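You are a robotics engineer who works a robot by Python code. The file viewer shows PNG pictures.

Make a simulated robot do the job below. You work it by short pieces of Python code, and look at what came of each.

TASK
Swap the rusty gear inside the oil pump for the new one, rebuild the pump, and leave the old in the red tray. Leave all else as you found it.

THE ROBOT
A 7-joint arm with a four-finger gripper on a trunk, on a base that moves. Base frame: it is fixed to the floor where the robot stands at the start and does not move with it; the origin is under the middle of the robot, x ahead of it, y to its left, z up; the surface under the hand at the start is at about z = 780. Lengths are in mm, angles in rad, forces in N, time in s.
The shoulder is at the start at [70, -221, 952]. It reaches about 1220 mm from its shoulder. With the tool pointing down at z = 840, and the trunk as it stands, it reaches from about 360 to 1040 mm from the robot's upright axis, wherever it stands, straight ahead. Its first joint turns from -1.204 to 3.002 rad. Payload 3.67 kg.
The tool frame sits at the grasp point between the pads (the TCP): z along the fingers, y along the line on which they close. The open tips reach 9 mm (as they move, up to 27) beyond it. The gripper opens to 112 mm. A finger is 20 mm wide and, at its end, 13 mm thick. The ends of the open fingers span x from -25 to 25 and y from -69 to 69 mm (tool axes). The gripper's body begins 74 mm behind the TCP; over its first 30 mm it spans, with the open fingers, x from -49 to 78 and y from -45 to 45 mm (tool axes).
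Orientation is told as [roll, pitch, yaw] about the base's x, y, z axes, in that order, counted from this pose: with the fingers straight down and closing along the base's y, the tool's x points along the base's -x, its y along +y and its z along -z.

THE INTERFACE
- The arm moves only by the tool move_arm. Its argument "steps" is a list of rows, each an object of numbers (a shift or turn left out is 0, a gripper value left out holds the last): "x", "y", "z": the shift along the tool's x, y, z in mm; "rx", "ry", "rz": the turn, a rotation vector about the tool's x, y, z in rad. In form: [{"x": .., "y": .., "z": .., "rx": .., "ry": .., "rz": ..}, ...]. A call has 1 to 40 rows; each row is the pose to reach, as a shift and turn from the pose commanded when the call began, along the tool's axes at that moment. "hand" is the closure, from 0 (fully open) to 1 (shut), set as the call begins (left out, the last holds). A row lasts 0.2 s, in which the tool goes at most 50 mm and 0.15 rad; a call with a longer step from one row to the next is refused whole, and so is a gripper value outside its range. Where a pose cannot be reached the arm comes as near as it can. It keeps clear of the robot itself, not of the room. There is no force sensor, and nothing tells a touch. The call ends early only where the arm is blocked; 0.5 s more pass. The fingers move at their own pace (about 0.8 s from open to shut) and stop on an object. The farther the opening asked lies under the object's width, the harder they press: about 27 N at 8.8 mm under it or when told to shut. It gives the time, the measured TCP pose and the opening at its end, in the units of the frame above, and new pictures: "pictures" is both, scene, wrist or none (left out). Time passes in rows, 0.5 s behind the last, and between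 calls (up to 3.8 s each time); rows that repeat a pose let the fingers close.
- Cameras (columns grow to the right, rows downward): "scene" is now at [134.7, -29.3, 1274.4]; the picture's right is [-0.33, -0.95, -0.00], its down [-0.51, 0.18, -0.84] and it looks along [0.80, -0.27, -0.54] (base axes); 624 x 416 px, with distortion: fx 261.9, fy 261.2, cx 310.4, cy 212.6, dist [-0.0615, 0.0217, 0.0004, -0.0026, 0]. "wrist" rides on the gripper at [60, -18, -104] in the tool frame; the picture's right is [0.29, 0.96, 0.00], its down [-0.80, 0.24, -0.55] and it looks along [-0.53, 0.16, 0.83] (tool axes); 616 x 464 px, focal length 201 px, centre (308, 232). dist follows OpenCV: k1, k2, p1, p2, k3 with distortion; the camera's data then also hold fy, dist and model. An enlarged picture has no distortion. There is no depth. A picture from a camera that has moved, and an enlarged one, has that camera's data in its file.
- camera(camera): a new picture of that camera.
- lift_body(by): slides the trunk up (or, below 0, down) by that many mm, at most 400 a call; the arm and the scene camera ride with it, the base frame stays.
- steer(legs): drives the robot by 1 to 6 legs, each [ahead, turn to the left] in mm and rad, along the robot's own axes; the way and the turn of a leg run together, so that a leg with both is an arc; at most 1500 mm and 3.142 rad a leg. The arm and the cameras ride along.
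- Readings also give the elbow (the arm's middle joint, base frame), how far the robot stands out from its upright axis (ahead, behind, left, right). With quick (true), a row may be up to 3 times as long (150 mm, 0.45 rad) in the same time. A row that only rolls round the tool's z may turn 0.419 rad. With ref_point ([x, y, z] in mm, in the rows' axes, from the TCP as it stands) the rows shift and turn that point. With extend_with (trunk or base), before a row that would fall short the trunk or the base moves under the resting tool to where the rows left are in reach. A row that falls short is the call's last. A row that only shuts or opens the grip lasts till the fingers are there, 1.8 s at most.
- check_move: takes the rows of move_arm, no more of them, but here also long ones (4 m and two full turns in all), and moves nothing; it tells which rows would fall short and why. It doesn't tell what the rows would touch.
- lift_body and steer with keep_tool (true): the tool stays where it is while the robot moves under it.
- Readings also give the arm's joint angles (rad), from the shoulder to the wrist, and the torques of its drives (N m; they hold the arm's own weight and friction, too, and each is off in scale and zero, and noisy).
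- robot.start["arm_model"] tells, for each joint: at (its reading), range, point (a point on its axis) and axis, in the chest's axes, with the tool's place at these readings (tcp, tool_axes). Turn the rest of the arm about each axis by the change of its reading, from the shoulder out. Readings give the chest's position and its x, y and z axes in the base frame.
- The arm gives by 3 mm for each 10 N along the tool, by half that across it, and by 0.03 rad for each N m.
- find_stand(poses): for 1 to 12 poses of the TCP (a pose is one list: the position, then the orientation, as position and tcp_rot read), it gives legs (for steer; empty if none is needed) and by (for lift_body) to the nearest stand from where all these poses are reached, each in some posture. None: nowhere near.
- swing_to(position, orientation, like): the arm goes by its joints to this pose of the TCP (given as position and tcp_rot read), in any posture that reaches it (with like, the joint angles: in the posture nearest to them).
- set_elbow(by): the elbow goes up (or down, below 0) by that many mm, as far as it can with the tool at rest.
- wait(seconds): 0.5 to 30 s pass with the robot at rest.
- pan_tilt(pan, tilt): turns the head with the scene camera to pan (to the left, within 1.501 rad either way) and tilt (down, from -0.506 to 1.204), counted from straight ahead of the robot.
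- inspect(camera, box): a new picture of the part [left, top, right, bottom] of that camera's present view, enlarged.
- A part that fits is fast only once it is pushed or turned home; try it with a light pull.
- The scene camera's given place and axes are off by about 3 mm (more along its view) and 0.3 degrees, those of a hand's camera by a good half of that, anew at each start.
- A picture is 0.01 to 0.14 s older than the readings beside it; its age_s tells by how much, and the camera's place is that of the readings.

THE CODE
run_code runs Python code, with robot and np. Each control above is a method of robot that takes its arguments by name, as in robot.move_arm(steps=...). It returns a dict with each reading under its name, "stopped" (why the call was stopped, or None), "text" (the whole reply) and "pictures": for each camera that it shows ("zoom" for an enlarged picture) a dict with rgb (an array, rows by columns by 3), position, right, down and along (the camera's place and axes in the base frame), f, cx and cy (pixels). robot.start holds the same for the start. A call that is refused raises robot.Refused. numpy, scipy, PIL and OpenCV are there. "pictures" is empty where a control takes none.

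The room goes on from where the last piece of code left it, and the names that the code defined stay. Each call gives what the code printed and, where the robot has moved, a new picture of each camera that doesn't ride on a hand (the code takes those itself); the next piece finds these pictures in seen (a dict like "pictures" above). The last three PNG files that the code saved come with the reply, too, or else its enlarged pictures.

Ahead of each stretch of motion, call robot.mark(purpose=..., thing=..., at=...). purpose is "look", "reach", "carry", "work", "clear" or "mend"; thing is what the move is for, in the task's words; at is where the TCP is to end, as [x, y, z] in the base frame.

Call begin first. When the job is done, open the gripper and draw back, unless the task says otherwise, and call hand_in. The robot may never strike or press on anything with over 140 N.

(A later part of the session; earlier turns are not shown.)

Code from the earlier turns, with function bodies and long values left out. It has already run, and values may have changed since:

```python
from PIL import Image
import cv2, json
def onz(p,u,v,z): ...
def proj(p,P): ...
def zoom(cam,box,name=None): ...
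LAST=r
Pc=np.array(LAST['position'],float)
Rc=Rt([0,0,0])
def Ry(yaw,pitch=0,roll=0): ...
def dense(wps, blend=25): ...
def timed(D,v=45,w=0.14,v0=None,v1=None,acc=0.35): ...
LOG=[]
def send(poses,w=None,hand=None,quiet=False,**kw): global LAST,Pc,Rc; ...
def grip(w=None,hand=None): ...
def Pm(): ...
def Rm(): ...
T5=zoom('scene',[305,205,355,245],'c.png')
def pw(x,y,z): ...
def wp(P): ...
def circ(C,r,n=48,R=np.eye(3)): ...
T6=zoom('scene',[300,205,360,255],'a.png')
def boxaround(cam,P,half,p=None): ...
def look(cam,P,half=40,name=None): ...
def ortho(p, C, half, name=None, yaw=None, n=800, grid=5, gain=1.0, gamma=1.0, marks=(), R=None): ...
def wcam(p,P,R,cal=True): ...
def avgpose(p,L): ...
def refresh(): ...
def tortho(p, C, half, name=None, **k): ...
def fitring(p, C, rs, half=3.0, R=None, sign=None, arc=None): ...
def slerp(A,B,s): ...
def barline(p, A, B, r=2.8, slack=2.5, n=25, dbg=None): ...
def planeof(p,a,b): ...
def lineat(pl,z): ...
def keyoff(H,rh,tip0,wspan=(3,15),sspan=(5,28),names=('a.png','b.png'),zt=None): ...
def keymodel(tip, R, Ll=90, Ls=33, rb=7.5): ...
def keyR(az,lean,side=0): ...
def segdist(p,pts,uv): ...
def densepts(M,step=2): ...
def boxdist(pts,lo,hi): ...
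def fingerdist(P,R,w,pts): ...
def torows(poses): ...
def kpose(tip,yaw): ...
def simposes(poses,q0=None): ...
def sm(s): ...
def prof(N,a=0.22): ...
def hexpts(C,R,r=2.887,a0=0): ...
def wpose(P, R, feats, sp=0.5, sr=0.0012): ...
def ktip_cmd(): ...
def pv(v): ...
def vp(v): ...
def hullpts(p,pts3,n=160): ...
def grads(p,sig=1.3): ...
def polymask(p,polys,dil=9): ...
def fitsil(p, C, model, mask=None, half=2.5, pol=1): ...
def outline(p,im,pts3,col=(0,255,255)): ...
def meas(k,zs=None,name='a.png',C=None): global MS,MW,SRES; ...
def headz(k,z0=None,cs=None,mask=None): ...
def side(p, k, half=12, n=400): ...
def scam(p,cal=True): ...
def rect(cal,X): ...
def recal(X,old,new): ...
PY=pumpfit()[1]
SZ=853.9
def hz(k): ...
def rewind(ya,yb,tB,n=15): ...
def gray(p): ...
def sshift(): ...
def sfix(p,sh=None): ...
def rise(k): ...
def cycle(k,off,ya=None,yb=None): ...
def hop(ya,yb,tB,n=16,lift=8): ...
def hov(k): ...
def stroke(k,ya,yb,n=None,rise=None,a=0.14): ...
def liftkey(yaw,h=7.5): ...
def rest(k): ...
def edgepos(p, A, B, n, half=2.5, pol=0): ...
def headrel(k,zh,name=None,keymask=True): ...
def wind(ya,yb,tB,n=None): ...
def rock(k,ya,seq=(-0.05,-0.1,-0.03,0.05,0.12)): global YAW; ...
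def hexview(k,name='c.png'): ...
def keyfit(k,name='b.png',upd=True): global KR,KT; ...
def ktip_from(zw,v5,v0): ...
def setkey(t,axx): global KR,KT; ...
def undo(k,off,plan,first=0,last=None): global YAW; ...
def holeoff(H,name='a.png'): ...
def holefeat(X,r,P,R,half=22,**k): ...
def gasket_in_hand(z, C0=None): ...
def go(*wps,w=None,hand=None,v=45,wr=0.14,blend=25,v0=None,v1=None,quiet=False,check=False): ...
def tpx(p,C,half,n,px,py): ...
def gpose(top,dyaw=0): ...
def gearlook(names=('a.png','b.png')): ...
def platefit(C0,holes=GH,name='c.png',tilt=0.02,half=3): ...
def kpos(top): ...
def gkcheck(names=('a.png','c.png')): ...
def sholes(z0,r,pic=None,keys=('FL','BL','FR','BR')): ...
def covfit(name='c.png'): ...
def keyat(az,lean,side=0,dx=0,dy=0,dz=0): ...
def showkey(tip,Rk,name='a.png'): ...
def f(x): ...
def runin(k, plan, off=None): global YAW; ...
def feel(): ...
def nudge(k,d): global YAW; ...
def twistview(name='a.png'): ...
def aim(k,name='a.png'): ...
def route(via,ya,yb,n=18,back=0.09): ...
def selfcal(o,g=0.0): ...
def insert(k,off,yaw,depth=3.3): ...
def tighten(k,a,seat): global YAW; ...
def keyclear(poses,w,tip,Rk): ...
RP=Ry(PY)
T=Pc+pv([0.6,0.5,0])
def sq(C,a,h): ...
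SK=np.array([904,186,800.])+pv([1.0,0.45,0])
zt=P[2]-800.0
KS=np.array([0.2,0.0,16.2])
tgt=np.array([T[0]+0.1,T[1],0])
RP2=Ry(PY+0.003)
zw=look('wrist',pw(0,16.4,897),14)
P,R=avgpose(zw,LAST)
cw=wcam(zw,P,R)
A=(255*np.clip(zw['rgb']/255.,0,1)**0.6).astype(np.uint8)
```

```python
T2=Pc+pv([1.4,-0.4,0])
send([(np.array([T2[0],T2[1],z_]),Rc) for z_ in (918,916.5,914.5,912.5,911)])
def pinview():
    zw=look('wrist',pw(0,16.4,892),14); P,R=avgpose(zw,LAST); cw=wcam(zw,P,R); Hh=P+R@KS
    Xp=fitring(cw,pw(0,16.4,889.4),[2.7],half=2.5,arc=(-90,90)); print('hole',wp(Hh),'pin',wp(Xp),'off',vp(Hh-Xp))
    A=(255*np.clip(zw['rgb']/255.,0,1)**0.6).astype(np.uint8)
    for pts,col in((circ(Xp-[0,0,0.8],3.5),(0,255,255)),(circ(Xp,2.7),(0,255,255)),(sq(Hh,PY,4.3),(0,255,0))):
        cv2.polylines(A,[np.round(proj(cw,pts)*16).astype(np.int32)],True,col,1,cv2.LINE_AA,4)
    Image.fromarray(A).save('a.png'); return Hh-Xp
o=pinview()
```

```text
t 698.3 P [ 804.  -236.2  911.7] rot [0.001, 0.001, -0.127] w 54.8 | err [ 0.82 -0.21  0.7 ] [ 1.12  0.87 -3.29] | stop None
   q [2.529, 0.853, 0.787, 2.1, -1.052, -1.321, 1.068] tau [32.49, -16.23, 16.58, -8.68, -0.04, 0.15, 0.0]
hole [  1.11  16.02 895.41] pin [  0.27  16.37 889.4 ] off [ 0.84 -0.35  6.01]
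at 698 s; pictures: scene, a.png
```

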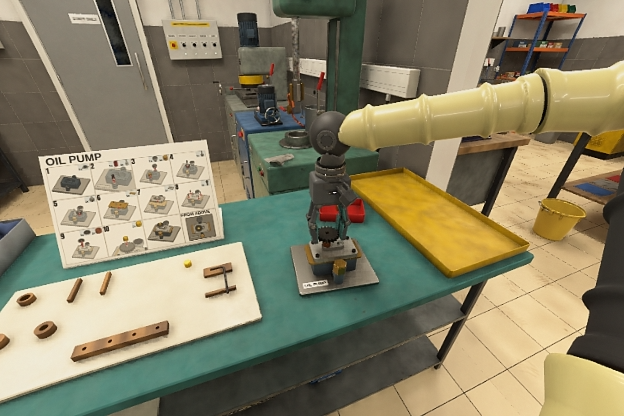

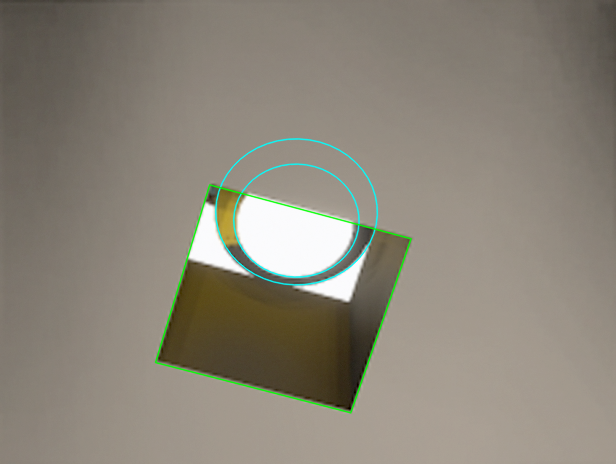

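```python
T2=Pc+pv([-0.6,0.2,0])
send([(np.array([T2[0],T2[1],z_]),Rc) for z_ in (909.5,908,906.5,905,903.5,902)])
if Pm()[2]-Pc[2]<1.8:
    send([(np.array([T2[0],T2[1],z_]),Rc) for z_ in (900,898,896.5,895.5,895.0)])
zw=look('wrist',pw(0,16.4,882),16,'a.png'); zs=look('scene',pw(0,16.4,875),34,'b.png')
```

```text
t 699.9 P [ 803.4 -235.4  900.6] rot [0.001, 0.001, -0.127] w 54.8 | err [ 0.79  0.31 -1.4 ] [ 1.12  0.87 -3.29] | stop None
   q [2.52, 0.85, 0.778, 2.108, -1.065, -1.306, 1.073] tau [32.46, -17.01, 16.36, -8.9, -0.06, 0.11, 0.0]
t 701.1 P [ 801.7 -235.1  896.3] rot [0.001, 0.001, -0.127] w 54.8 | err [-0.91  0.61  1.3 ] [ 1.12  0.87 -3.29] | stop None
   q [2.517, 0.85, 0.771, 2.112, -1.07, -1.295, 1.075] tau [29.15, -16.32, 13.81, -8.61, -0.31, 0.01, -0.04]
at 701 s; pictures: scene, a.png, b.png
```

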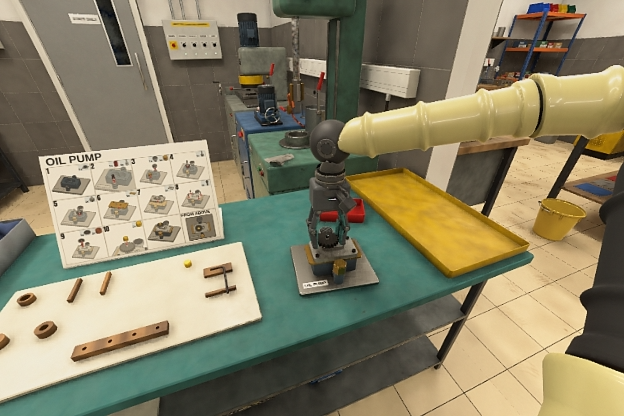

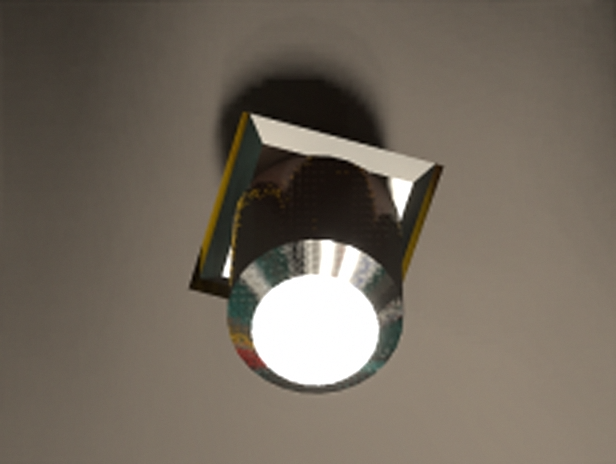

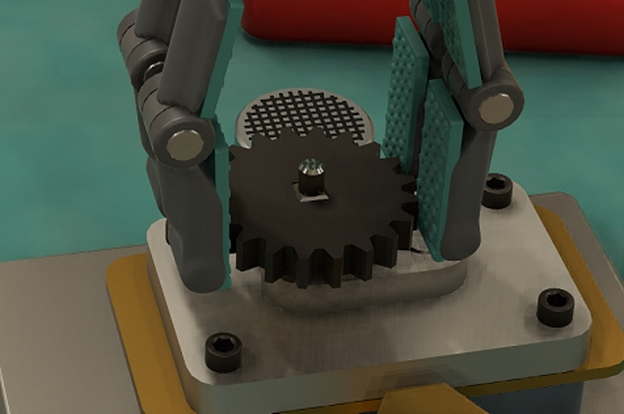

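```python
for r in LOG:
    if 'position' in r and r['t']<24: print(r['t'],r['position'],r['tcp_rot'],r['gripper_width'],r['joint torques'])
z=look('scene',[914,110,798],14,'a.png'); cs=scam(z)
CAPM=np.vstack([circ([0,0,0],7.5),circ([0,0,-1.5],9),circ([0,0,-15],9)])
X=fitring(cs,[914,110,803.5],[9],half=4); print(X); ortho(cs,[914,110,803.5],16,'b.png',grid=1,marks=[circ(X,9)])
z=zoom('scene',[90,200,160,247],'c.png')
```

```text
4.4 [803.0, -237.0, 944.3] [0.001, 0.004, -0.128] 35.4 [26.22, -6.16, 3.61, -13.91, -0.15, 0.03, -0.01]
5.7 [802.3, -236.2, 908.8] [-0.001, 0.004, -0.128] 35.4 [28.55, -4.99, 3.7, -12.85, -0.1, 0.1, 0.02]
6.2 [802.4, -236.3, 908.6] [-0.001, 0.003, -0.138] 14.4 [27.73, -4.47, 3.98, -13.19, -0.14, -0.03, 0.03]
7.7 [801.8, -235.2, 917.7] [-0.001, 0.003, -0.138] 14.4 [27.95, -6.2, 4.05, -12.94, 0.03, 0.04, -0.03]
10.6 [914.1, 109.7, 816.9] [-0.003, 0.002, -0.138] 14.4 [37.84, 13.52, 1.17, -13.38, -0.12, 0.3, -0.06]
11.2 [914.2, 109.3, 816.5] [-0.001, 0.002, -0.138] 33.3 [38.72, 13.17, 2.18, -12.93, 0.04, 0.39, 0.0]
12.1 [915.9, 110.1, 849.0] [-0.001, 0.003, -0.138] 33.9 [41.26, 14.52, 1.41, -13.79, -0.08, -0.03, -0.04]
15.5 [801.7, -235.1, 924.4] [-0.001, 0.002, -0.138] 77.6 [27.32, -6.9, 4.72, -13.77, 0.04, 0.1, 0.04]
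16.6 [802.8, -236.0, 890.6] [-0.004, 0.003, -0.125] 77.6 [28.59, -7.25, 4.59, -12.28, -0.05, 0.08, -0.01]
17.9 [802.3, -236.2, 890.5] [-0.002, 0.005, -0.125] 55.0 [29.78, -6.44, 4.57, -13.28, -0.01, 0.05, 0.06]
19.3 [802.3, -235.2, 903.8] [-0.002, 0.003, -0.125] 55.0 [28.36, -5.83, 4.55, -13.56, 0.0, -0.01, -0.06]
22.7 [904.6, 186.2, 815.2] [0.0, 0.001, -0.129] 55.0 [38.04, 14.13, 3.24, -13.19, -0.03, 0.36, 0.05]
23.4 [904.6, 186.2, 815.2] [0.0, 0.001, -0.129] 55.0 [37.31, 13.8, 3.03, -11.8, -0.06, 0.51, 0.02]
[913.02 109.51 803.5 ]
at 701 s; pictures: a.png, b.png, c.png
```

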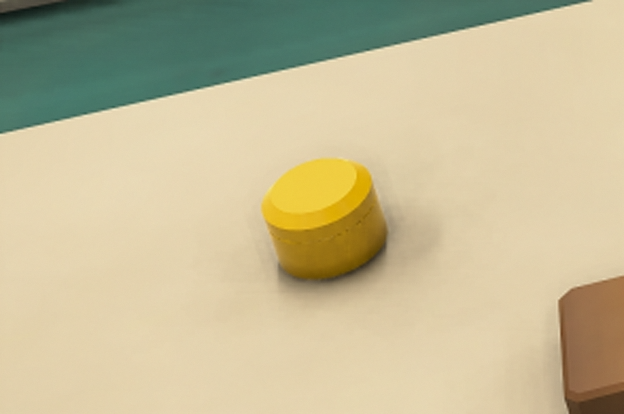

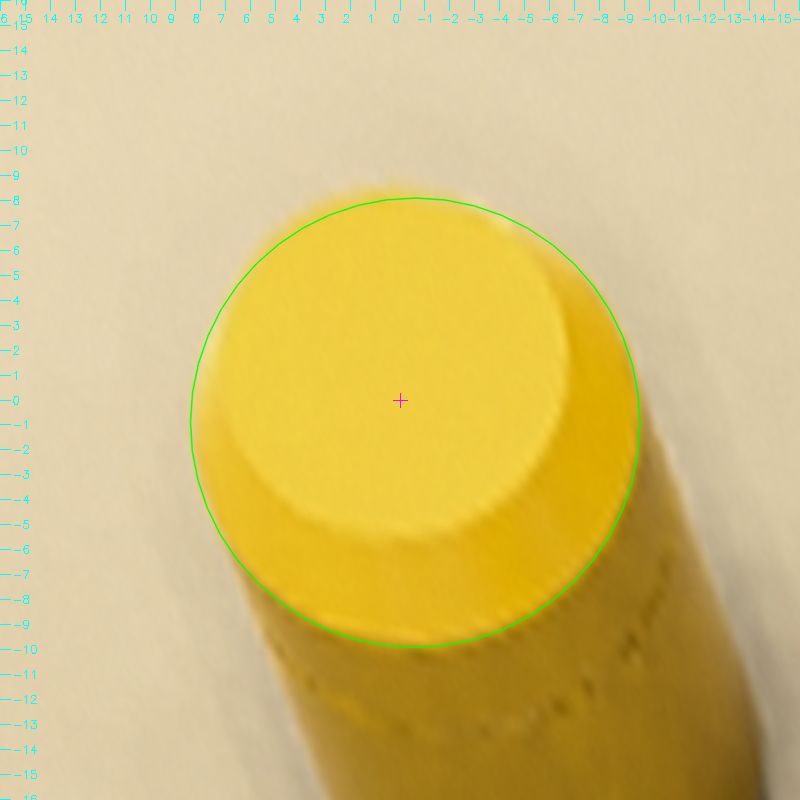

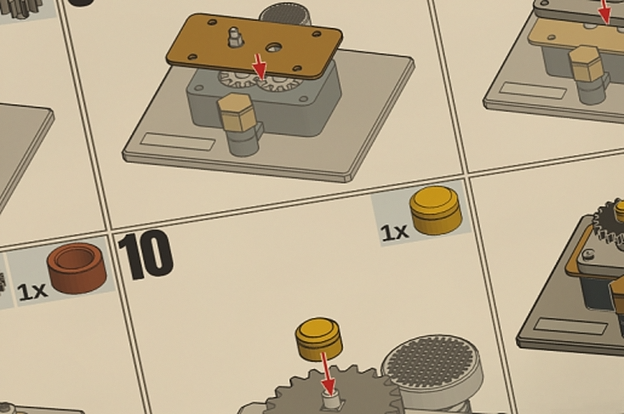

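```python
robot.mark(purpose='clear',thing='sprocket',at=list(Pc+[0,0,40]))
grip(w=66)
CP=np.array([913.7,109.8,805.0])
robot.mark(purpose='reach',thing='yellow cap',at=[CP[0],CP[1],819.5])
P0=Pc.copy(); D=timed(dense([(Pc,Rc),(Pc+[0,0,50],Rc),(CP+[-18,-55,95],RP),(CP+[-0.6,-1.0,58],RP),(CP+[-0.6,-1.0,15.6],RP)],25),44,0.14,12,4)
i=next(i for i,(p_,r_) in enumerate(D) if p_[2]>925); print(i,len(D))
send(D,w=62) if False else None
print([np.round(p_).tolist() for p_,r_ in D])
```

```text
t 701.9 P [ 803.2 -235.2  895.1] rot [0.002, 0.0, -0.117] w 65.9 | err [0.59 0.51 0.1 ] [ 1.99 -0.24  6.71] | stop None
   q [2.515, 0.852, 0.771, 2.114, -1.073, -1.293, 1.068] tau [31.11, -16.46, 15.51, -8.64, -0.09, 0.14, 0.01]
1 14
[[803.0, -236.0, 913.0], [806.0, -226.0, 940.0], [818.0, -188.0, 938.0], [830.0, -149.0, 932.0], [843.0, -111.0, 926.0], [855.0, -72.0, 920.0], [867.0, -34.0, 914.0], [880.0, 5.0, 908.0], [892.0, 43.0, 901.0], [903.0, 77.0, 885.0], [911.0, 101.0, 866.0], [913.0, 109.0, 844.0], [913.0, 109.0, 828.0], [913.0, 109.0, 821.0]]
at 702 s; pictures: scene
```

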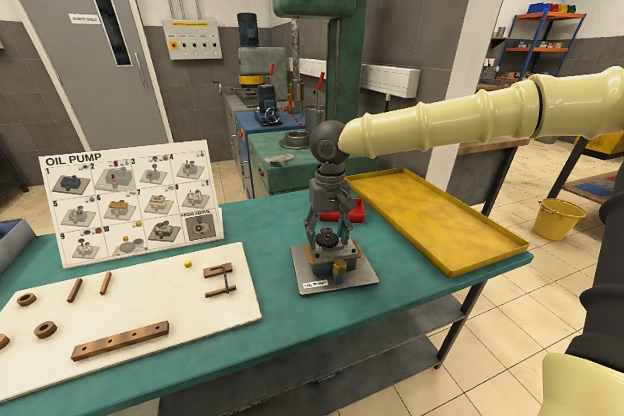

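```python
go(Pc+[0,0,50],(CP+[-18,-55,95],RP),(CP+[-0.6,-1.0,58],RP),(CP+[-0.6,-1.0,15.6],RP),v=44,blend=25,v0=8,v1=4)
zw=look('wrist',CP,22,'a.png'); P,R=avgpose(zw,LAST); cw=wcam(zw,P,R); X=fitring(cw,CP,[7.0],half=4); print(X,R.T@(X-P))
ortho(cw,X,14,'b.png',grid=1,marks=[circ(X,7)]); zs=look('scene',pw(0,16.4,870),40,'c.png')
```

```text
t 705.2 P [913.5 108.5 820.8] rot [-0.002, 0.002, -0.127] w 65.9 | err [ 0.4 -0.3  0.2] [-1.73  2.24 -0.29] | stop None
   q [2.194, 0.162, 0.949, 1.662, -0.923, -1.112, 1.267] tau [46.5, 4.29, 15.21, -9.78, -0.21, 0.15, 0.09]
[913.95 109.62 805.  ] [-0.6   0.18 15.49]
at 705 s; pictures: scene, a.png, b.png, c.png
```

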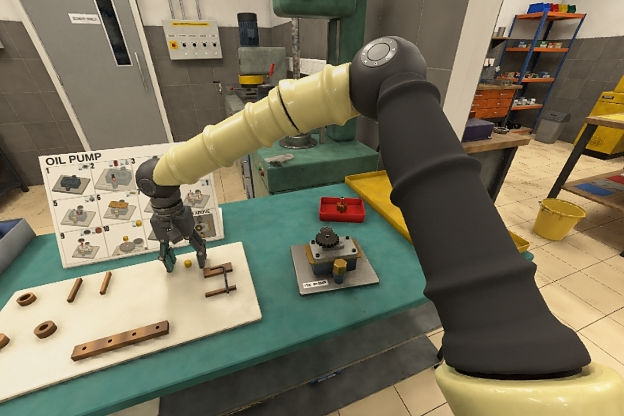

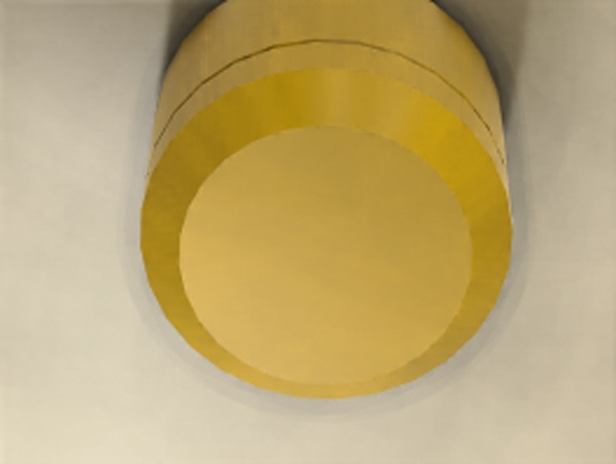

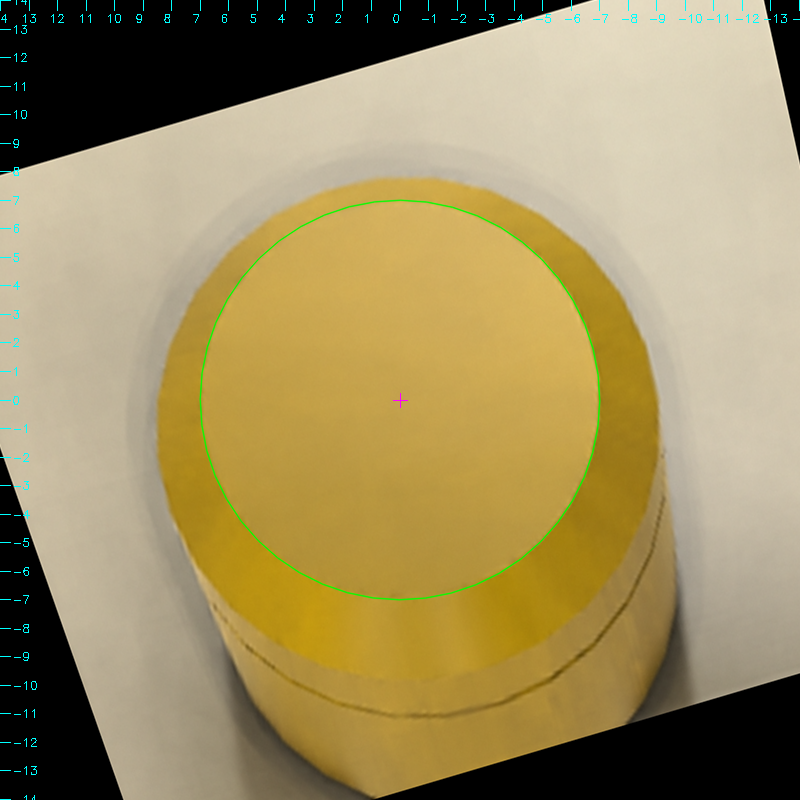

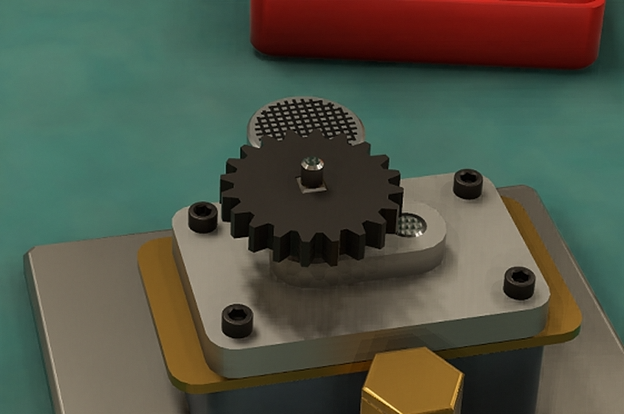

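```python
send([(Pc+[0.2,0,-0.6],Rc)],hand=1)
zw=look('wrist',CP,22); P,R=avgpose(zw,LAST); cw=wcam(zw,P,R); X=fitring(cw,CP,[7.0],half=4); CT=R.T@(X-P); print('cap top in tool',CT)
if 13<LAST['gripper_width']<17:
    tgt=np.array([802.45,-235.6,0])
    robot.mark(purpose='carry',thing='yellow cap',at=[tgt[0],tgt[1],910])
    go(Pc+[0,0,45],[822,-140,946],tgt+[0,0,946],tgt+[0,0,923.5],v=42,blend=25,v0=8,v1=4)
    zw=look('wrist',pw(0,16.4,892),26,'a.png'); zs=look('scene',pw(0,16.4,890),26,'b.png'); print(wp(Pm()))
```

```text
t 705.9 P [914.  108.2 820.4] rot [-0.002, 0.002, -0.127] w 15.2 | err [ 0.7 -0.6  0.4] [-1.73  2.24 -0.29] | stop None
   q [2.192, 0.164, 0.949, 1.66, -0.923, -1.112, 1.267] tau [45.9, 3.86, 14.0, -9.86, -0.01, 0.05, 0.0]
cap top in tool [-0.55  0.23 15.11]
t 709.2 P [ 803.2 -235.2  921.4] rot [0.0, 0.001, -0.127] w 15.2 | err [ 0.75  0.4  -2.1 ] [ 0.13  0.99 -0.29] | stop None
   q [2.536, 0.852, 0.799, 2.089, -1.038, -1.34, 1.061] tau [31.74, -17.63, 15.96, -9.12, 0.03, -0.06, -0.09]
[  0.66  16.85 921.4 ]
at 709 s; pictures: scene, a.png, b.png
```

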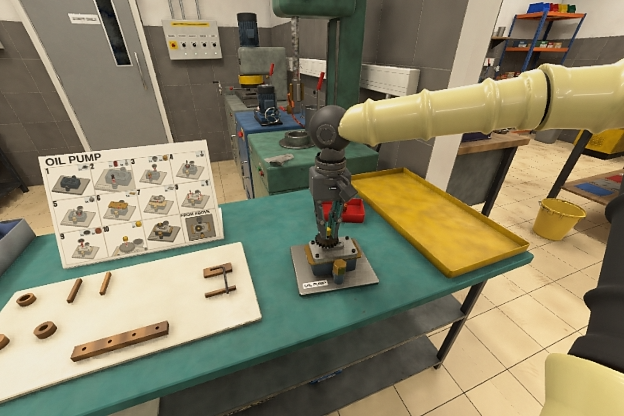

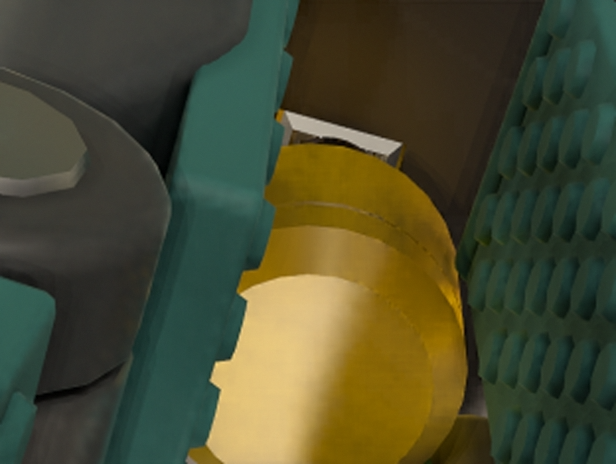

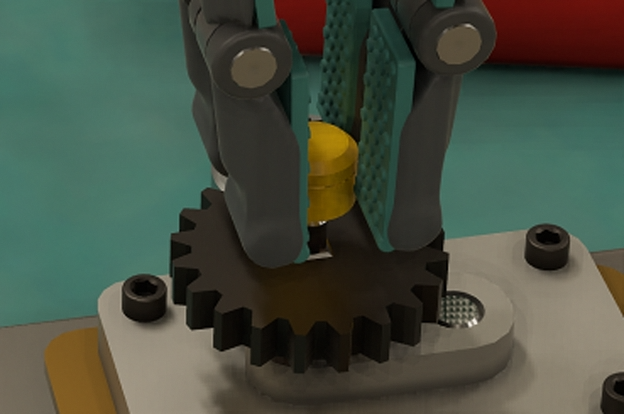

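```python
def capoff(c1=None,c2=None):
    zw=zoom('wrist',boxaround('wrist',pw(0,16.4,890),22)); P,R=avgpose(zw,LAST); cw=wcam(zw,P,R)
    return zw,P,R,cw
P,R=avgpose(zw,LAST); cw=wcam(zw,P,R)
a_=onz(cw,284,110.5,879.8); b_=onz(cw,403,143.5,879.8); print(wp(a_),wp(b_)); a2=onz(cw,291,128,880.5); b2=onz(cw,388,155.5,880.5); print(wp(a2),wp(b2))
for zt in(13.5,14.3,15.1):
    X=fitring(cw,P+R@np.array([0,0,zt]),[7.0],half=3,arc=(90,250)); print(zt,R.T@(X-P),wp(X))
X=P+R@np.array([0,0.1,14.3]); print('cap',wp(X))
A=(255*np.clip(zw['rgb']/255.,0,1)**0.7).astype(np.uint8); cs=sfix(zs); B=(255*np.clip(zs['rgb']/255.,0,1)**0.6).astype(np.uint8)
for c,I in((cw,A),(cs,B)):
    for pts,col in((circ(X,7),(0,255,0)),(circ(X-[0,0,2],9),(0,255,0)),(circ(X-[0,0,15],9),(0,255,0)),(sq(pw(0,16.4,879.8),PY,4),(255,0,255)),(circ(pw(0,16.4,888.6),3.5),(0,255,255))):
        cv2.polylines(I,[np.round(proj(c,pts)*16).astype(np.int32)],True,col,1,cv2.LINE_AA,4)
Image.fromarray(np.hstack([A,np.pad(B,((0,50),(0,0),(0,0)))])).save('a.png')
```

```text
[ -3.1   14.09 879.8 ] [ -3.13  22.09 879.8 ]
[ -2.37  14.78 880.5 ] [ -2.34  21.3  880.5 ]
13.5 [ 0.77 -0.43 13.5 ] [  0.95  17.14 908.84]
14.3 [ 0.43 -0.29 14.3 ] [  1.29  17.28 908.04]
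15.1 [ 0.07 -0.17 15.1 ] [  1.65  17.4  907.24]
cap [  1.72  17.67 908.04]
at 709 s; pictures: a.png
```

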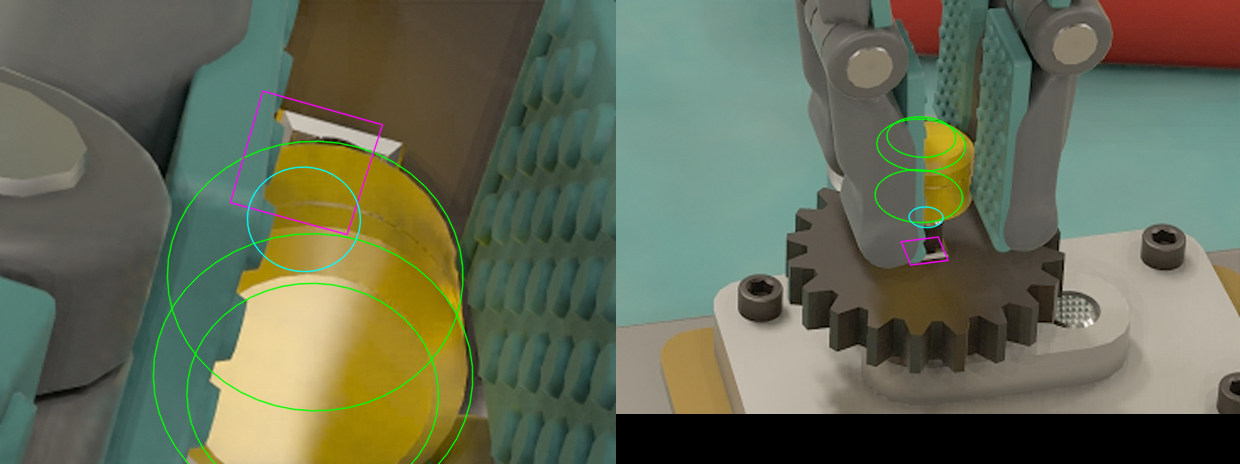

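```python
zw=look('wrist',pw(0,16.4,897),26); cw=wcam(zw,P,R)
zs=look('scene',pw(0,16.4,892),9); cs=sfix(zs)
Xc=fitring(cw,P+R@np.array([0,0,14.8]),[7.0],half=3); Xs=fitring(cw,P+R@np.array([0,0,16.8]),[8.85],half=3,arc=(20,250)); print(R.T@(Xc-P),R.T@(Xs-P),wp(Xc),wp(Xs))
A=(255*np.clip(zw['rgb']/255.,0,1)**0.7).astype(np.uint8)
for pts,col in((circ(Xc,7),(0,255,0)),(circ(Xc-[0,0,2],8.9),(0,255,0)),(circ(Xc-[0,0,15],8.9),(0,255,0)),(sq(pw(0.88,18.07,879.8),PY,4),(255,0,255))):
    cv2.polylines(A,[np.round(proj(cw,pts)*16).astype(np.int32)],True,col,1,cv2.LINE_AA,4)
Image.fromarray(A).resize((1232,928),Image.BICUBIC).save('a.png')
B=(255*np.clip(zs['rgb']/255.*1.3,0,1)**0.55).astype(np.uint8); B0=B.copy(); Xq=Xc-pw(0.88,18.07,0)+pw(0,16.4,0)
for pts,col in((circ(Xq,7),(0,255,0)),(circ(Xq-[0,0,2],8.9),(0,255,0)),(circ(Xq-[0,0,15],8.9),(0,255,0)),(sq(pw(0,16.4,879.8),PY,4),(255,0,255)),(circ(pw(0,16.4,888.6),3.5),(0,255,255)),(circ(pw(0,16.4,880.5),3.5),(0,255,255))):
    cv2.polylines(B,[np.round(proj(cs,pts)*16).astype(np.int32)],True,col,1,cv2.LINE_AA,4)
Image.fromarray(np.hstack([B0[:,160:480],B[:,160:480]])).resize((1280,828),Image.BICUBIC).save('b.png'); print(vp(Xq-pw(0,16.4,0)))
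```

```text
[ 0.29 -0.21 14.8 ] [ 0.33 -0.15 16.8 ] [  1.43  17.36 907.54] [  1.38  17.42 905.54]
[  0.55  -0.71 907.54]
at 709 s; pictures: a.png, b.png
```

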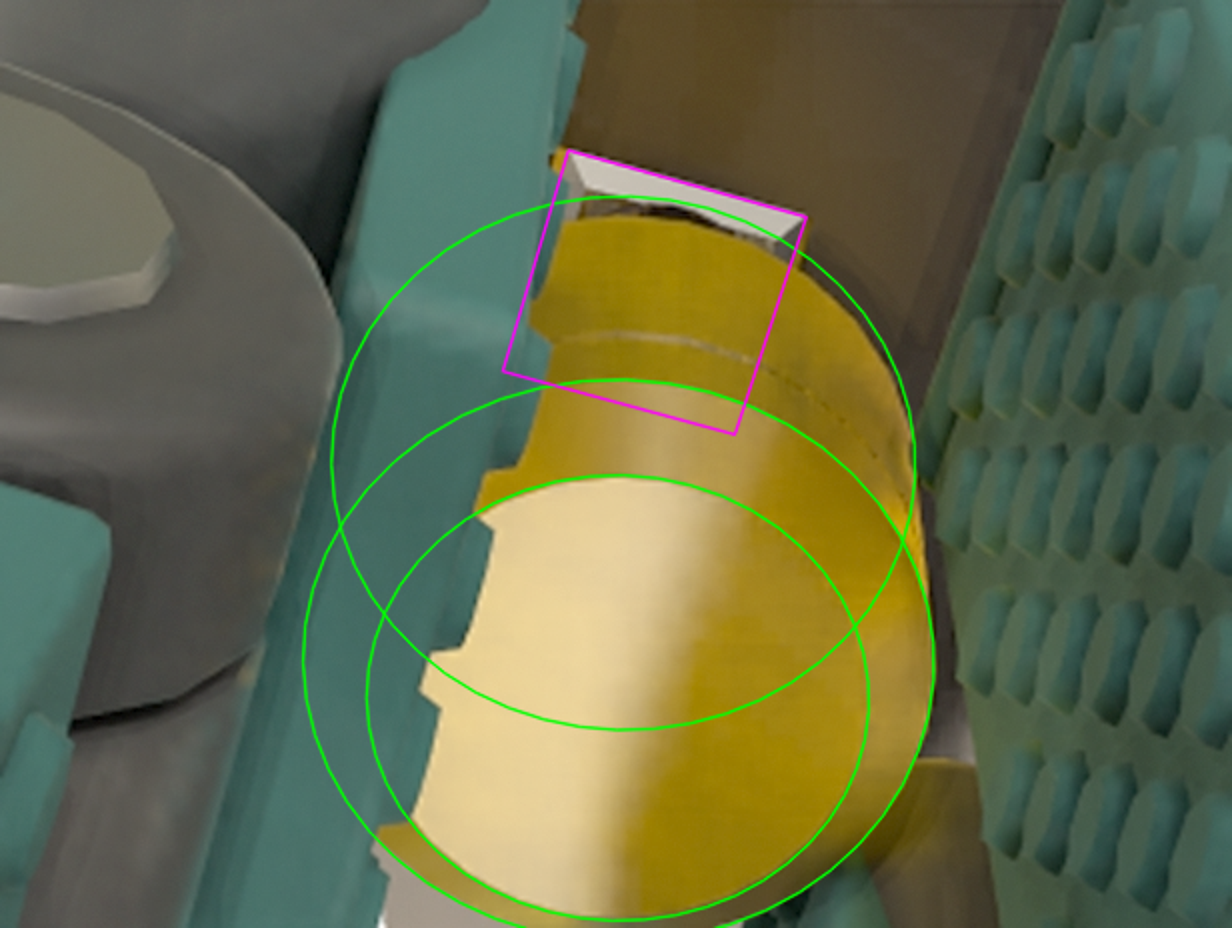

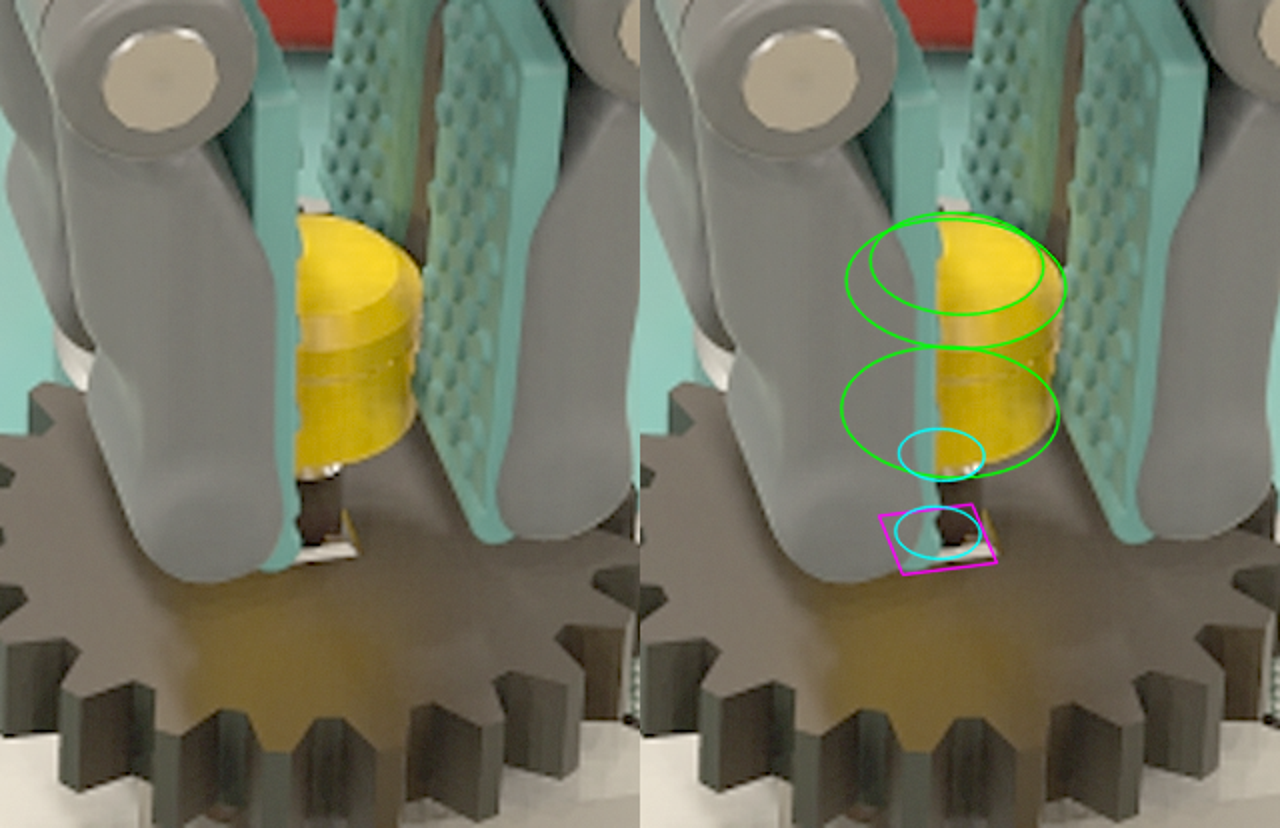

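```python
T3=Pc+pv([-0.4,0.3,0])
robot.mark(purpose='work',thing='yellow cap',at=[T3[0],T3[1],909.5])
send([(np.array([T3[0],T3[1],z_]),Rc) for z_ in (921.5,919.8,918.3,916.8,915.3,914)])
def capview(n1='a.png',n2='b.png'):
    zw=look('wrist',P+R@np.array([0,0,24]) if False else Pm()+Rm()@np.array([0,0,24.]),26,n1); P_,R_=avgpose(zw,LAST); cw=wcam(zw,P_,R_)
    Xc=fitring(cw,P_+R_@np.array([0,0,14.8]),[7.0],half=3); print('cap top in tool (at z 14.8)',R_.T@(Xc-P_),'TCP z',P_[2])
    zs=look('scene',pw(0,16.4,888),9); cs=sfix(zs); B=(255*np.clip(zs['rgb']/255.*1.3,0,1)**0.55).astype(np.uint8); B0=B.copy(); Xq=pw(0,16.4,895)
    for pts,col in((circ(Xq,7),(0,255,0)),(circ(Xq-[0,0,2],8.9),(0,255,0)),(circ(Xq-[0,0,13.5],8.9),(0,255,0))):
        cv2.polylines(B,[np.round(proj(cs,pts)*16).astype(np.int32)],True,col,1,cv2.LINE_AA,4)
    Image.fromarray(np.hstack([B0[:,160:480],B[:,160:480]])).resize((1280,828),Image.BICUBIC).save(n2)
capview()
```

```text
t 710.8 P [ 802.  -235.1  914.2] rot [0.0, 0.001, -0.129] w 15.2 | err [-0.09  0.15  0.2 ] [ 0.13  0.99 -2.29] | stop None
   q [2.532, 0.852, 0.791, 2.101, -1.047, -1.326, 1.07] tau [29.98, -15.71, 15.38, -9.3, 0.06, 0.14, 0.05]
cap top in tool (at z 14.8) [ 0.29 -0.21 14.8 ] TCP z 914.0117017077287
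at 711 s; pictures: scene, a.png, b.png
```

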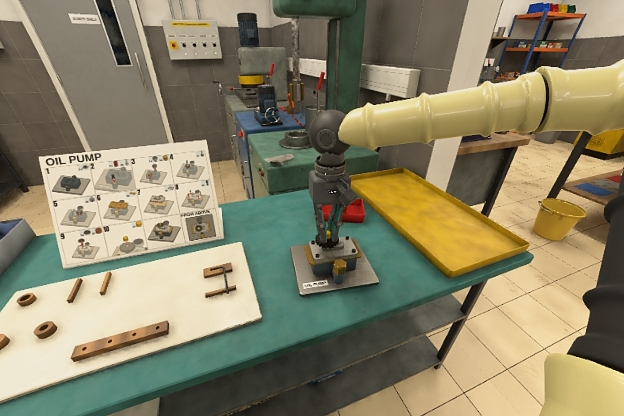

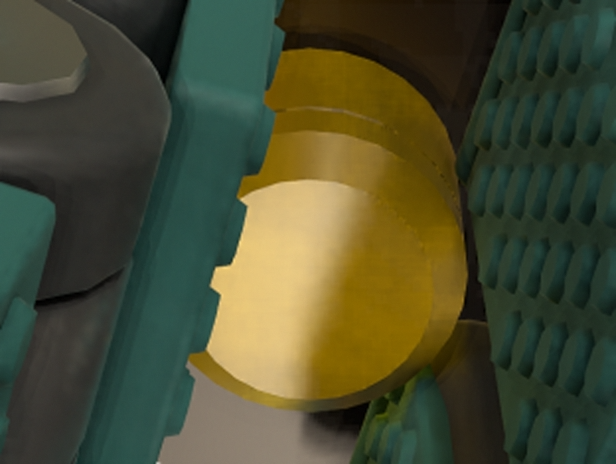

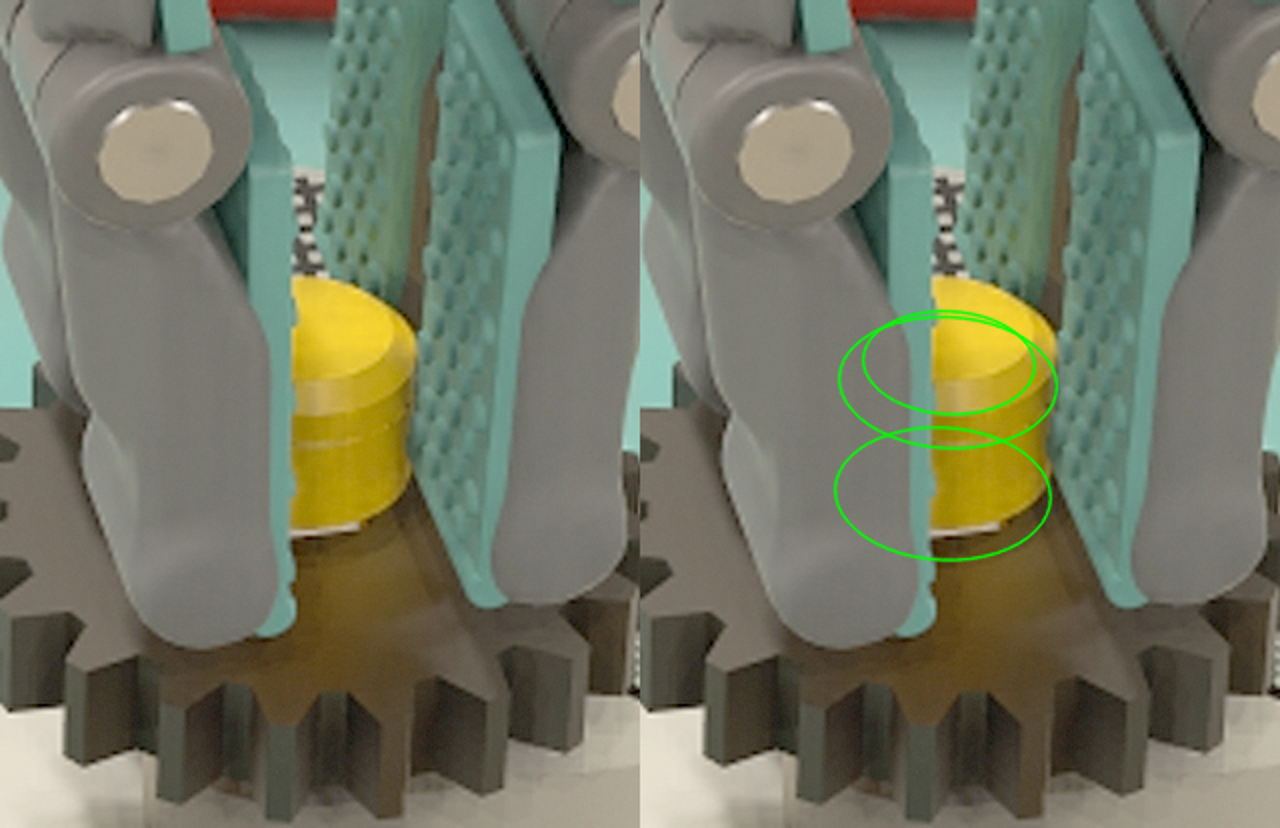

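```python
send([(np.array([T3[0],T3[1],z_]),Rc) for z_ in (912.5,911,909.5,908,906.5,905,904)])
capview()
```

```text
t 712.4 P [ 802.1 -235.8  910.6] rot [0.001, -0.004, -0.129] w 15.2 | err [ 0.01 -0.55  6.6 ] [ 0.48 -4.09 -2.29] | stop None
   q [2.529, 0.852, 0.784, 2.103, -1.056, -1.316, 1.07] tau [21.44, -17.19, 9.25, -4.84, 0.01, 0.6, 0.0]
cap top in tool (at z 14.8) [ 0.27 -0.27 14.8 ] TCP z 909.8652029623167
at 712 s; pictures: scene, a.png, b.png
```

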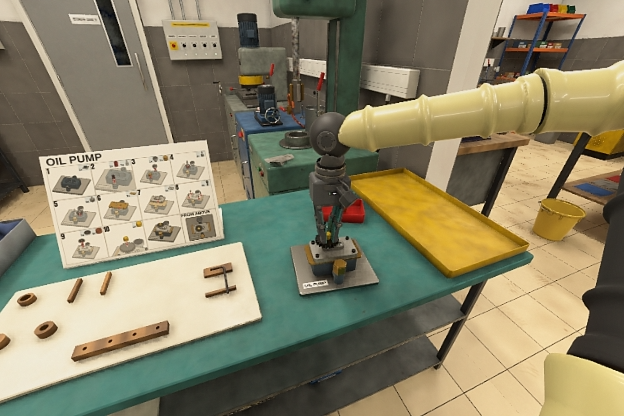

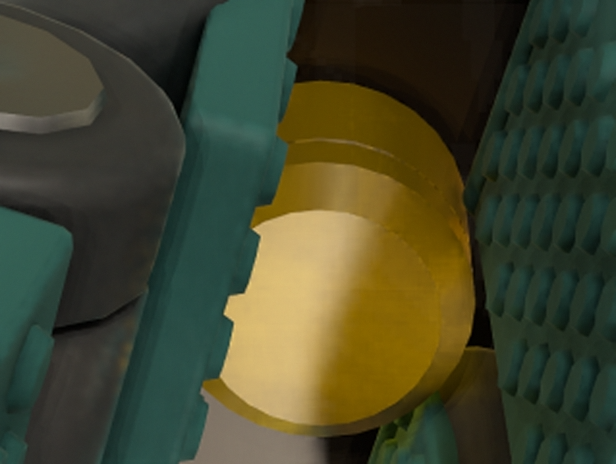

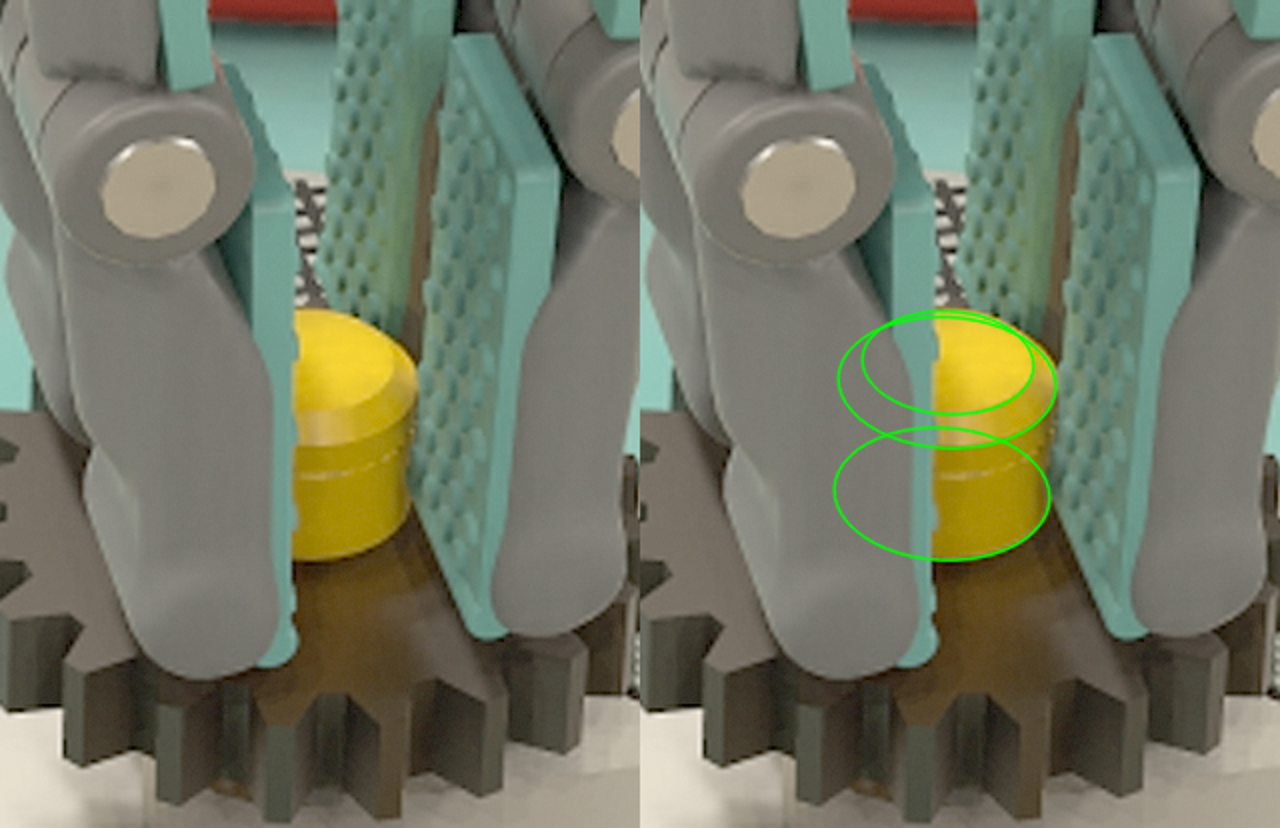

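```python
import os,glob
print(os.getcwd(), len(os.listdir('.')), sorted(os.listdir('.'))[:60])
cands=[]
for n,v in list(globals().items()):
    if isinstance(v,dict) and 'rgb' in v: cands.append((n,round(v['f']),np.round(v['position']).tolist()))
print(cands)
```

```text
/workdir/runs/start0 13 ['.link', '.mark', '.new', '.shown', 'a.png', 'b.png', 'c.png', 'now.json', 'pics', 'printed.txt', 't1.bmp', 't2.bmp', 'tmp_.bmp']
[('Z1', 2700, [135.0, -29.0, 1274.0]), ('S1', 2700, [135.0, -29.0, 1274.0]), ('W1', 584, [574.0, 36.0, 1071.0]), ('W2', 1099, [574.0, 36.0, 1071.0]), ('S2', 2373, [135.0, -29.0, 1274.0]), ('S3', 1885, [135.0, -29.0, 1274.0]), ('S4', 653, [135.0, -29.0, 1274.0]), ('S5', 1195, [135.0, -29.0, 1274.0]), ('a', 550, [574.0, 36.0, 1071.0]), ('b', 584, [574.0, 36.0, 1071.0]), ('c', 3077, [336.0, -33.0, 1276.0]), ('SC', 262, [135.0, -29.0, 1274.0]), ('T1', 2146, [336.0, -29.0, 1274.0]), ('WA', 201, [776.0, 35.0, 1071.0]), ('WK', 849, [776.0, 35.0, 1071.0]), ('WR', 775, [776.0, 35.0, 1071.0]), ('WG', 730, [776.0, 35.0, 1071.0]), ('TK', 2103, [336.0, -29.0, 1274.0]), ('TR', 1344, [336.0, -29.0, 1274.0]), ('TG', 1148, [336.0, -29.0, 1274.0]), ('WB', 201, [742.0, -248.0, 1048.0]), ('T4', 916, [336.0, -29.0, 1274.0]), ('WB1', 775, [742.0, -248.0, 1048.0]), ('WB2', 667, [742.0, -248.0, 1048.0]), ('T5', 2688, [336.0, -29.0, 1274.0]), ('WB3', 983, [742.0, -248.0, 1048.0]), ('WB4', 1437, [742.0, -248.0, 1048.0]), ('t1', 2146, [336.0, -32.0, 1277.0]), ('w1', 775, [741.0, -245.0, 1048.0]), ('T6', 2150, [336.0, -30.0, 1274.0]), ('W6', 719, [741.0, -246.0, 1013.0]), ('T7', 2150, [336.0, -30.0, 1274.0]), ('W7', 719, [740.0, -245.0, 1023.0]), ('tr', 1344, [336.0, -32.0, 1277.0]), ('wr', 775, [775.0, 38.0, 1071.0]), ('tk', 2103, [336.0, -32.0, 1277.0]), ('wk', 849, [775.0, 38.0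, 1071.0]), ('wb3', 983, [741.0, -245.0, 1048.0]), ('w2', 1099, [573.0, 38.0, 1071.0]), ('wg', 730, [775.0, 38.0, 1071.0]), ('s3', 1885, [134.0, -32.0, 1277.0]), ('T8', 2150, [336.0, -29.0, 1274.0]), ('W8', 719, [854.0, 100.0, 922.0]), ('T9', 2089, [336.0, -29.0, 1274.0]), ('WC', 201, [854.0, 100.0, 922.0]), ('WC1', 620, [854.0, 100.0, 922.0]), ('T10', 2627, [336.0, -29.0, 1274.0]), ('W10', 775, [740.0, -244.0, 1028.0]), ('W11', 1240, [740.0, -244.0, 1028.0]), ('W12', 2458, [740.0, -244.0, 1028.0]), ('W13', 2458, [740.0, -244.0, 1028.0]), ('T11', 2146, [336.0, -29.0, 1274.0]), ('p', 201, [730.0, 181.0, 1032.0]), ('W14', 886, [741.0, -246.0, 997.0]), ('T12', 2150, [336.0, -30.0, 1274.0]), ('W15', 886, [743.0, -246.0, 1008.0]), ('W16', 881, [844.0, 175.0, 920.0]), ('T13', 2325, [336.0, -30.0, 1274.0]), ('W17', 886, [741.0, -246.0, 1030.0]), ('T14', 3077, [336.0, -30.0, 1274.0]), ('z', 2206, [336.0, -30.0, 1275.0]), ('W19', 1027, [743.0, -245.0, 991.0]), ('T15', 2150, [336.0, -30.0, 1274.0]), ('W20', 1034, [743.0, -246.0, 1007.0]), ('W21', 1034, [785.0, 116.0, 924.0]), ('WD', 201, [785.0, 116.0, 924.0]), ('WD1', 406, [785.0, 116.0, 924.0]), ('TK2', 2242, [335.0, -29.0, 1275.0]), ('WE', 201, [844.0, -1.0, 971.0]), ('WE1', 519, [844.0, -1.0, 971.0]), ('TE', 1313, [336.0, -29.0, 1274.0]), ('WF', 519, [845.0, -1.0, 950.0]), ('WF2', 519, [846.0, -0.0, 979.0]), ('TF', 1631, [336.0, -29.0, 1275.0]), ('WG1', 1550, [822.0, 43.0, 880.0]), ('TG1', 3170, [336.0, -30.0, 1275.0]), ('TG2', 1279, [336.0, -30.0, 1275.0]), ('cw', 2385, [742.0, -243.0, 1025.0]), ('cs', 3863, [336.0, -33.0, 1276.0]), ('WG2', 1550, [823.0, 43.0, 860.0]), ('TG3', 1380, [336.0, -30.0, 1275.0]), ('TG4', 1400, [336.0, -29.0, 1275.0]), ('WG3', 425, [822.0, 44.0, 858.0]), ('WH', 584, [728.0, 183.0, 1030.0]), ('WI', 934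, [737.0, 182.0, 989.0]), ('TI', 1699, [336.0, -30.0, 1274.0]), ('WJ', 201, [795.0, -157.0, 1056.0]), ('WJ1', 2458, [795.0, -157.0, 1056.0]), ('TJ', 2238, [336.0, -29.0, 1274.0]), ('TJ2', 3070, [336.0, -29.0, 1274.0]), ('KREF', 2458, [795.0, -157.0, 1056.0]), ('MW', 2458, [871.0, -178.0, 1043.0]), ('MS', 3704, [336.0, -33.0, 1278.0]), ('zn', 3863, [336.0, -29.0, 1275.0]), ('cn', 3863, [335.0, -32.0, 1277.0]), ('WL', 201, [826.0, -191.0, 1046.0]), ('LREF', 3863, [336.0, -30.0, 1275.0]), ('zw', 2385, [743.0, -245.0, 1027.0]), ('WM', 201, [812.0, -314.0, 1029.0]), ('WM1', 550, [812.0, -314.0, 1029.0]), ('TM', 1400, [336.0, -30.0, 1274.0]), ('T16', 2146, [336.0, -30.0, 1274.0]), ('Z', 1034, [812.0, -314.0, 1029.0]), ('WN0', 550, [812.0, -313.0, 982.0]), ('WN', 550, [811.0, -314.0, 990.0]), ('TN', 2146, [336.0, -30.0, 1274.0]), ('WN2', 550, [813.0, -315.0, 1046.0]), ('TN2', 1704, [336.0, -30.0, 1275.0]), ('WO', 550, [813.0, 177.0, 936.0]), ('TO', 1282, [336.0, -29.0, 1275.0]), ('TP', 2055, [336.0, -29.0, 1275.0]), ('c2', 775, [741.0, -245.0, 1047.0]), ('c6', 886, [739.0, -244.0, 1030.0]), ('WQ', 406, [816.0, -276.0, 975.0]), ('TQ', 1788, [336.0, -30.0, 1274.0]), ('TCOV', 1282, [336.0, -30.0, 1274.0]), ('ZP', 1168, [816.0, -276.0, 975.0]), ('ZM', 1038, [816.0, -276.0, 975.0]), ('TQ2', 2438, [336.0, -30.0, 1274.0]), ('WR0', 425, [816.0, -274.0, 957.0]), ('WR1', 425, [816.0, -275.0, 966.0]), ('TR1', 1788, [336.0, -30.0, 1275.0]), ('WR2', 425, [817.0, -276.0, 1022.0]), ('TR2', 1430, [336.0, -30.0, 1274.0]), ('WS', 425, [925.0, 307.0, 930.0]), ('TS', 1283, [336.0, -29.0, 1276.0]), ('WT', 201, [788.0, -223.0, 1028.0]), ('WT1', 1280, [788.0, -223.0, 1028.0]), ('TT2', 1283, [336.0, -30.0, 1275.0]), ('WT2', 1027, [788.0, -223.0, 1028.0]), ('TG5', 2589, [336.0, -30.0, 1275.0]), ('WU',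 584, [787.0, -221.0, 970.0]), ('WU2', 584, [788.0, -220.0, 1011.0]), ('TU', 1953, [336.0, -30.0, 1274.0]), ('TU2', 2027, [336.0, -30.0, 1274.0]), ('cj', 201, [797.0, -157.0, 1055.0]), ('s5', 1195, [135.0, -33.0, 1276.0]), ('c3', 1430, [336.0, -33.0, 1276.0]), ('WV', 201, [1020.0, -336.0, 964.0]), ('TV', 2496, [336.0, -30.0, 1275.0]), ('TV2', 2496, [336.0, -30.0, 1275.0]), ('WW', 1229, [763.0, 411.0, 997.0]), ('TW', 1917, [336.0, -29.0, 1274.0]), ('WX0', 584, [764.0, 412.0, 965.0]), ('WX', 1038, [764.0, 413.0, 996.0]), ('TX', 1914, [336.0, -29.0, 1274.0]), ('tc', 849, [61.0, -16.0, -103.0]), ('WY', 425, [924.0, 308.0, 948.0]), ('TY', 1283, [336.0, -29.0, 1275.0]), ('WZ', 1335, [818.0, -276.0, 1016.0]), ('TZ', 1531, [336.0, -30.0, 1275.0]), ('WA2', 492, [812.0, 177.0, 958.0]), ('TA2', 2055, [336.0, -29.0, 1273.0]), ('WB5', 445, [815.0, 178.0, 963.0]), ('TB5', 1283, [336.0, -29.0, 1274.0]), ('zs', 3863, [336.0, -30.0, 1275.0]), ('zk', 1045, [336.0, -29.0, 1274.0]), ('csk', 1754, [336.0, -33.0, 1276.0]), ('cwk', 359, [842.0, 3.0, 956.0]), ('zf', 3221, [738.0, -245.0, 1022.0])]
at 712 s; pictures: none, as the robot has not moved
```

```python
def facing(p,C,half,n=620):
    c=scam(p); d=C-np.array([336,-33,1276.]); d/=np.linalg.norm(d); left=np.cross([0,0,1],d); left/=np.linalg.norm(left); up=np.cross(d,left)
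    im=ortho(c,C,half,n=n,R=np.stack([up,left,-d],1)); return (255*np.clip(im/255.*1.3,0,1)**0.55).astype(np.uint8)
zn_=look('scene',pw(0,16.4,880),24); C_=pw(0,16.4,882)
ims=[facing(p_,C_,34) for p_ in (T5,T6,zn_)]
I=np.hstack(ims)
for y_ in range(0,620,40): I[y_,::6]=(0,255,255)
Image.fromarray(I).save('a.png')
```

```text
at 712 s; pictures: a.png
```

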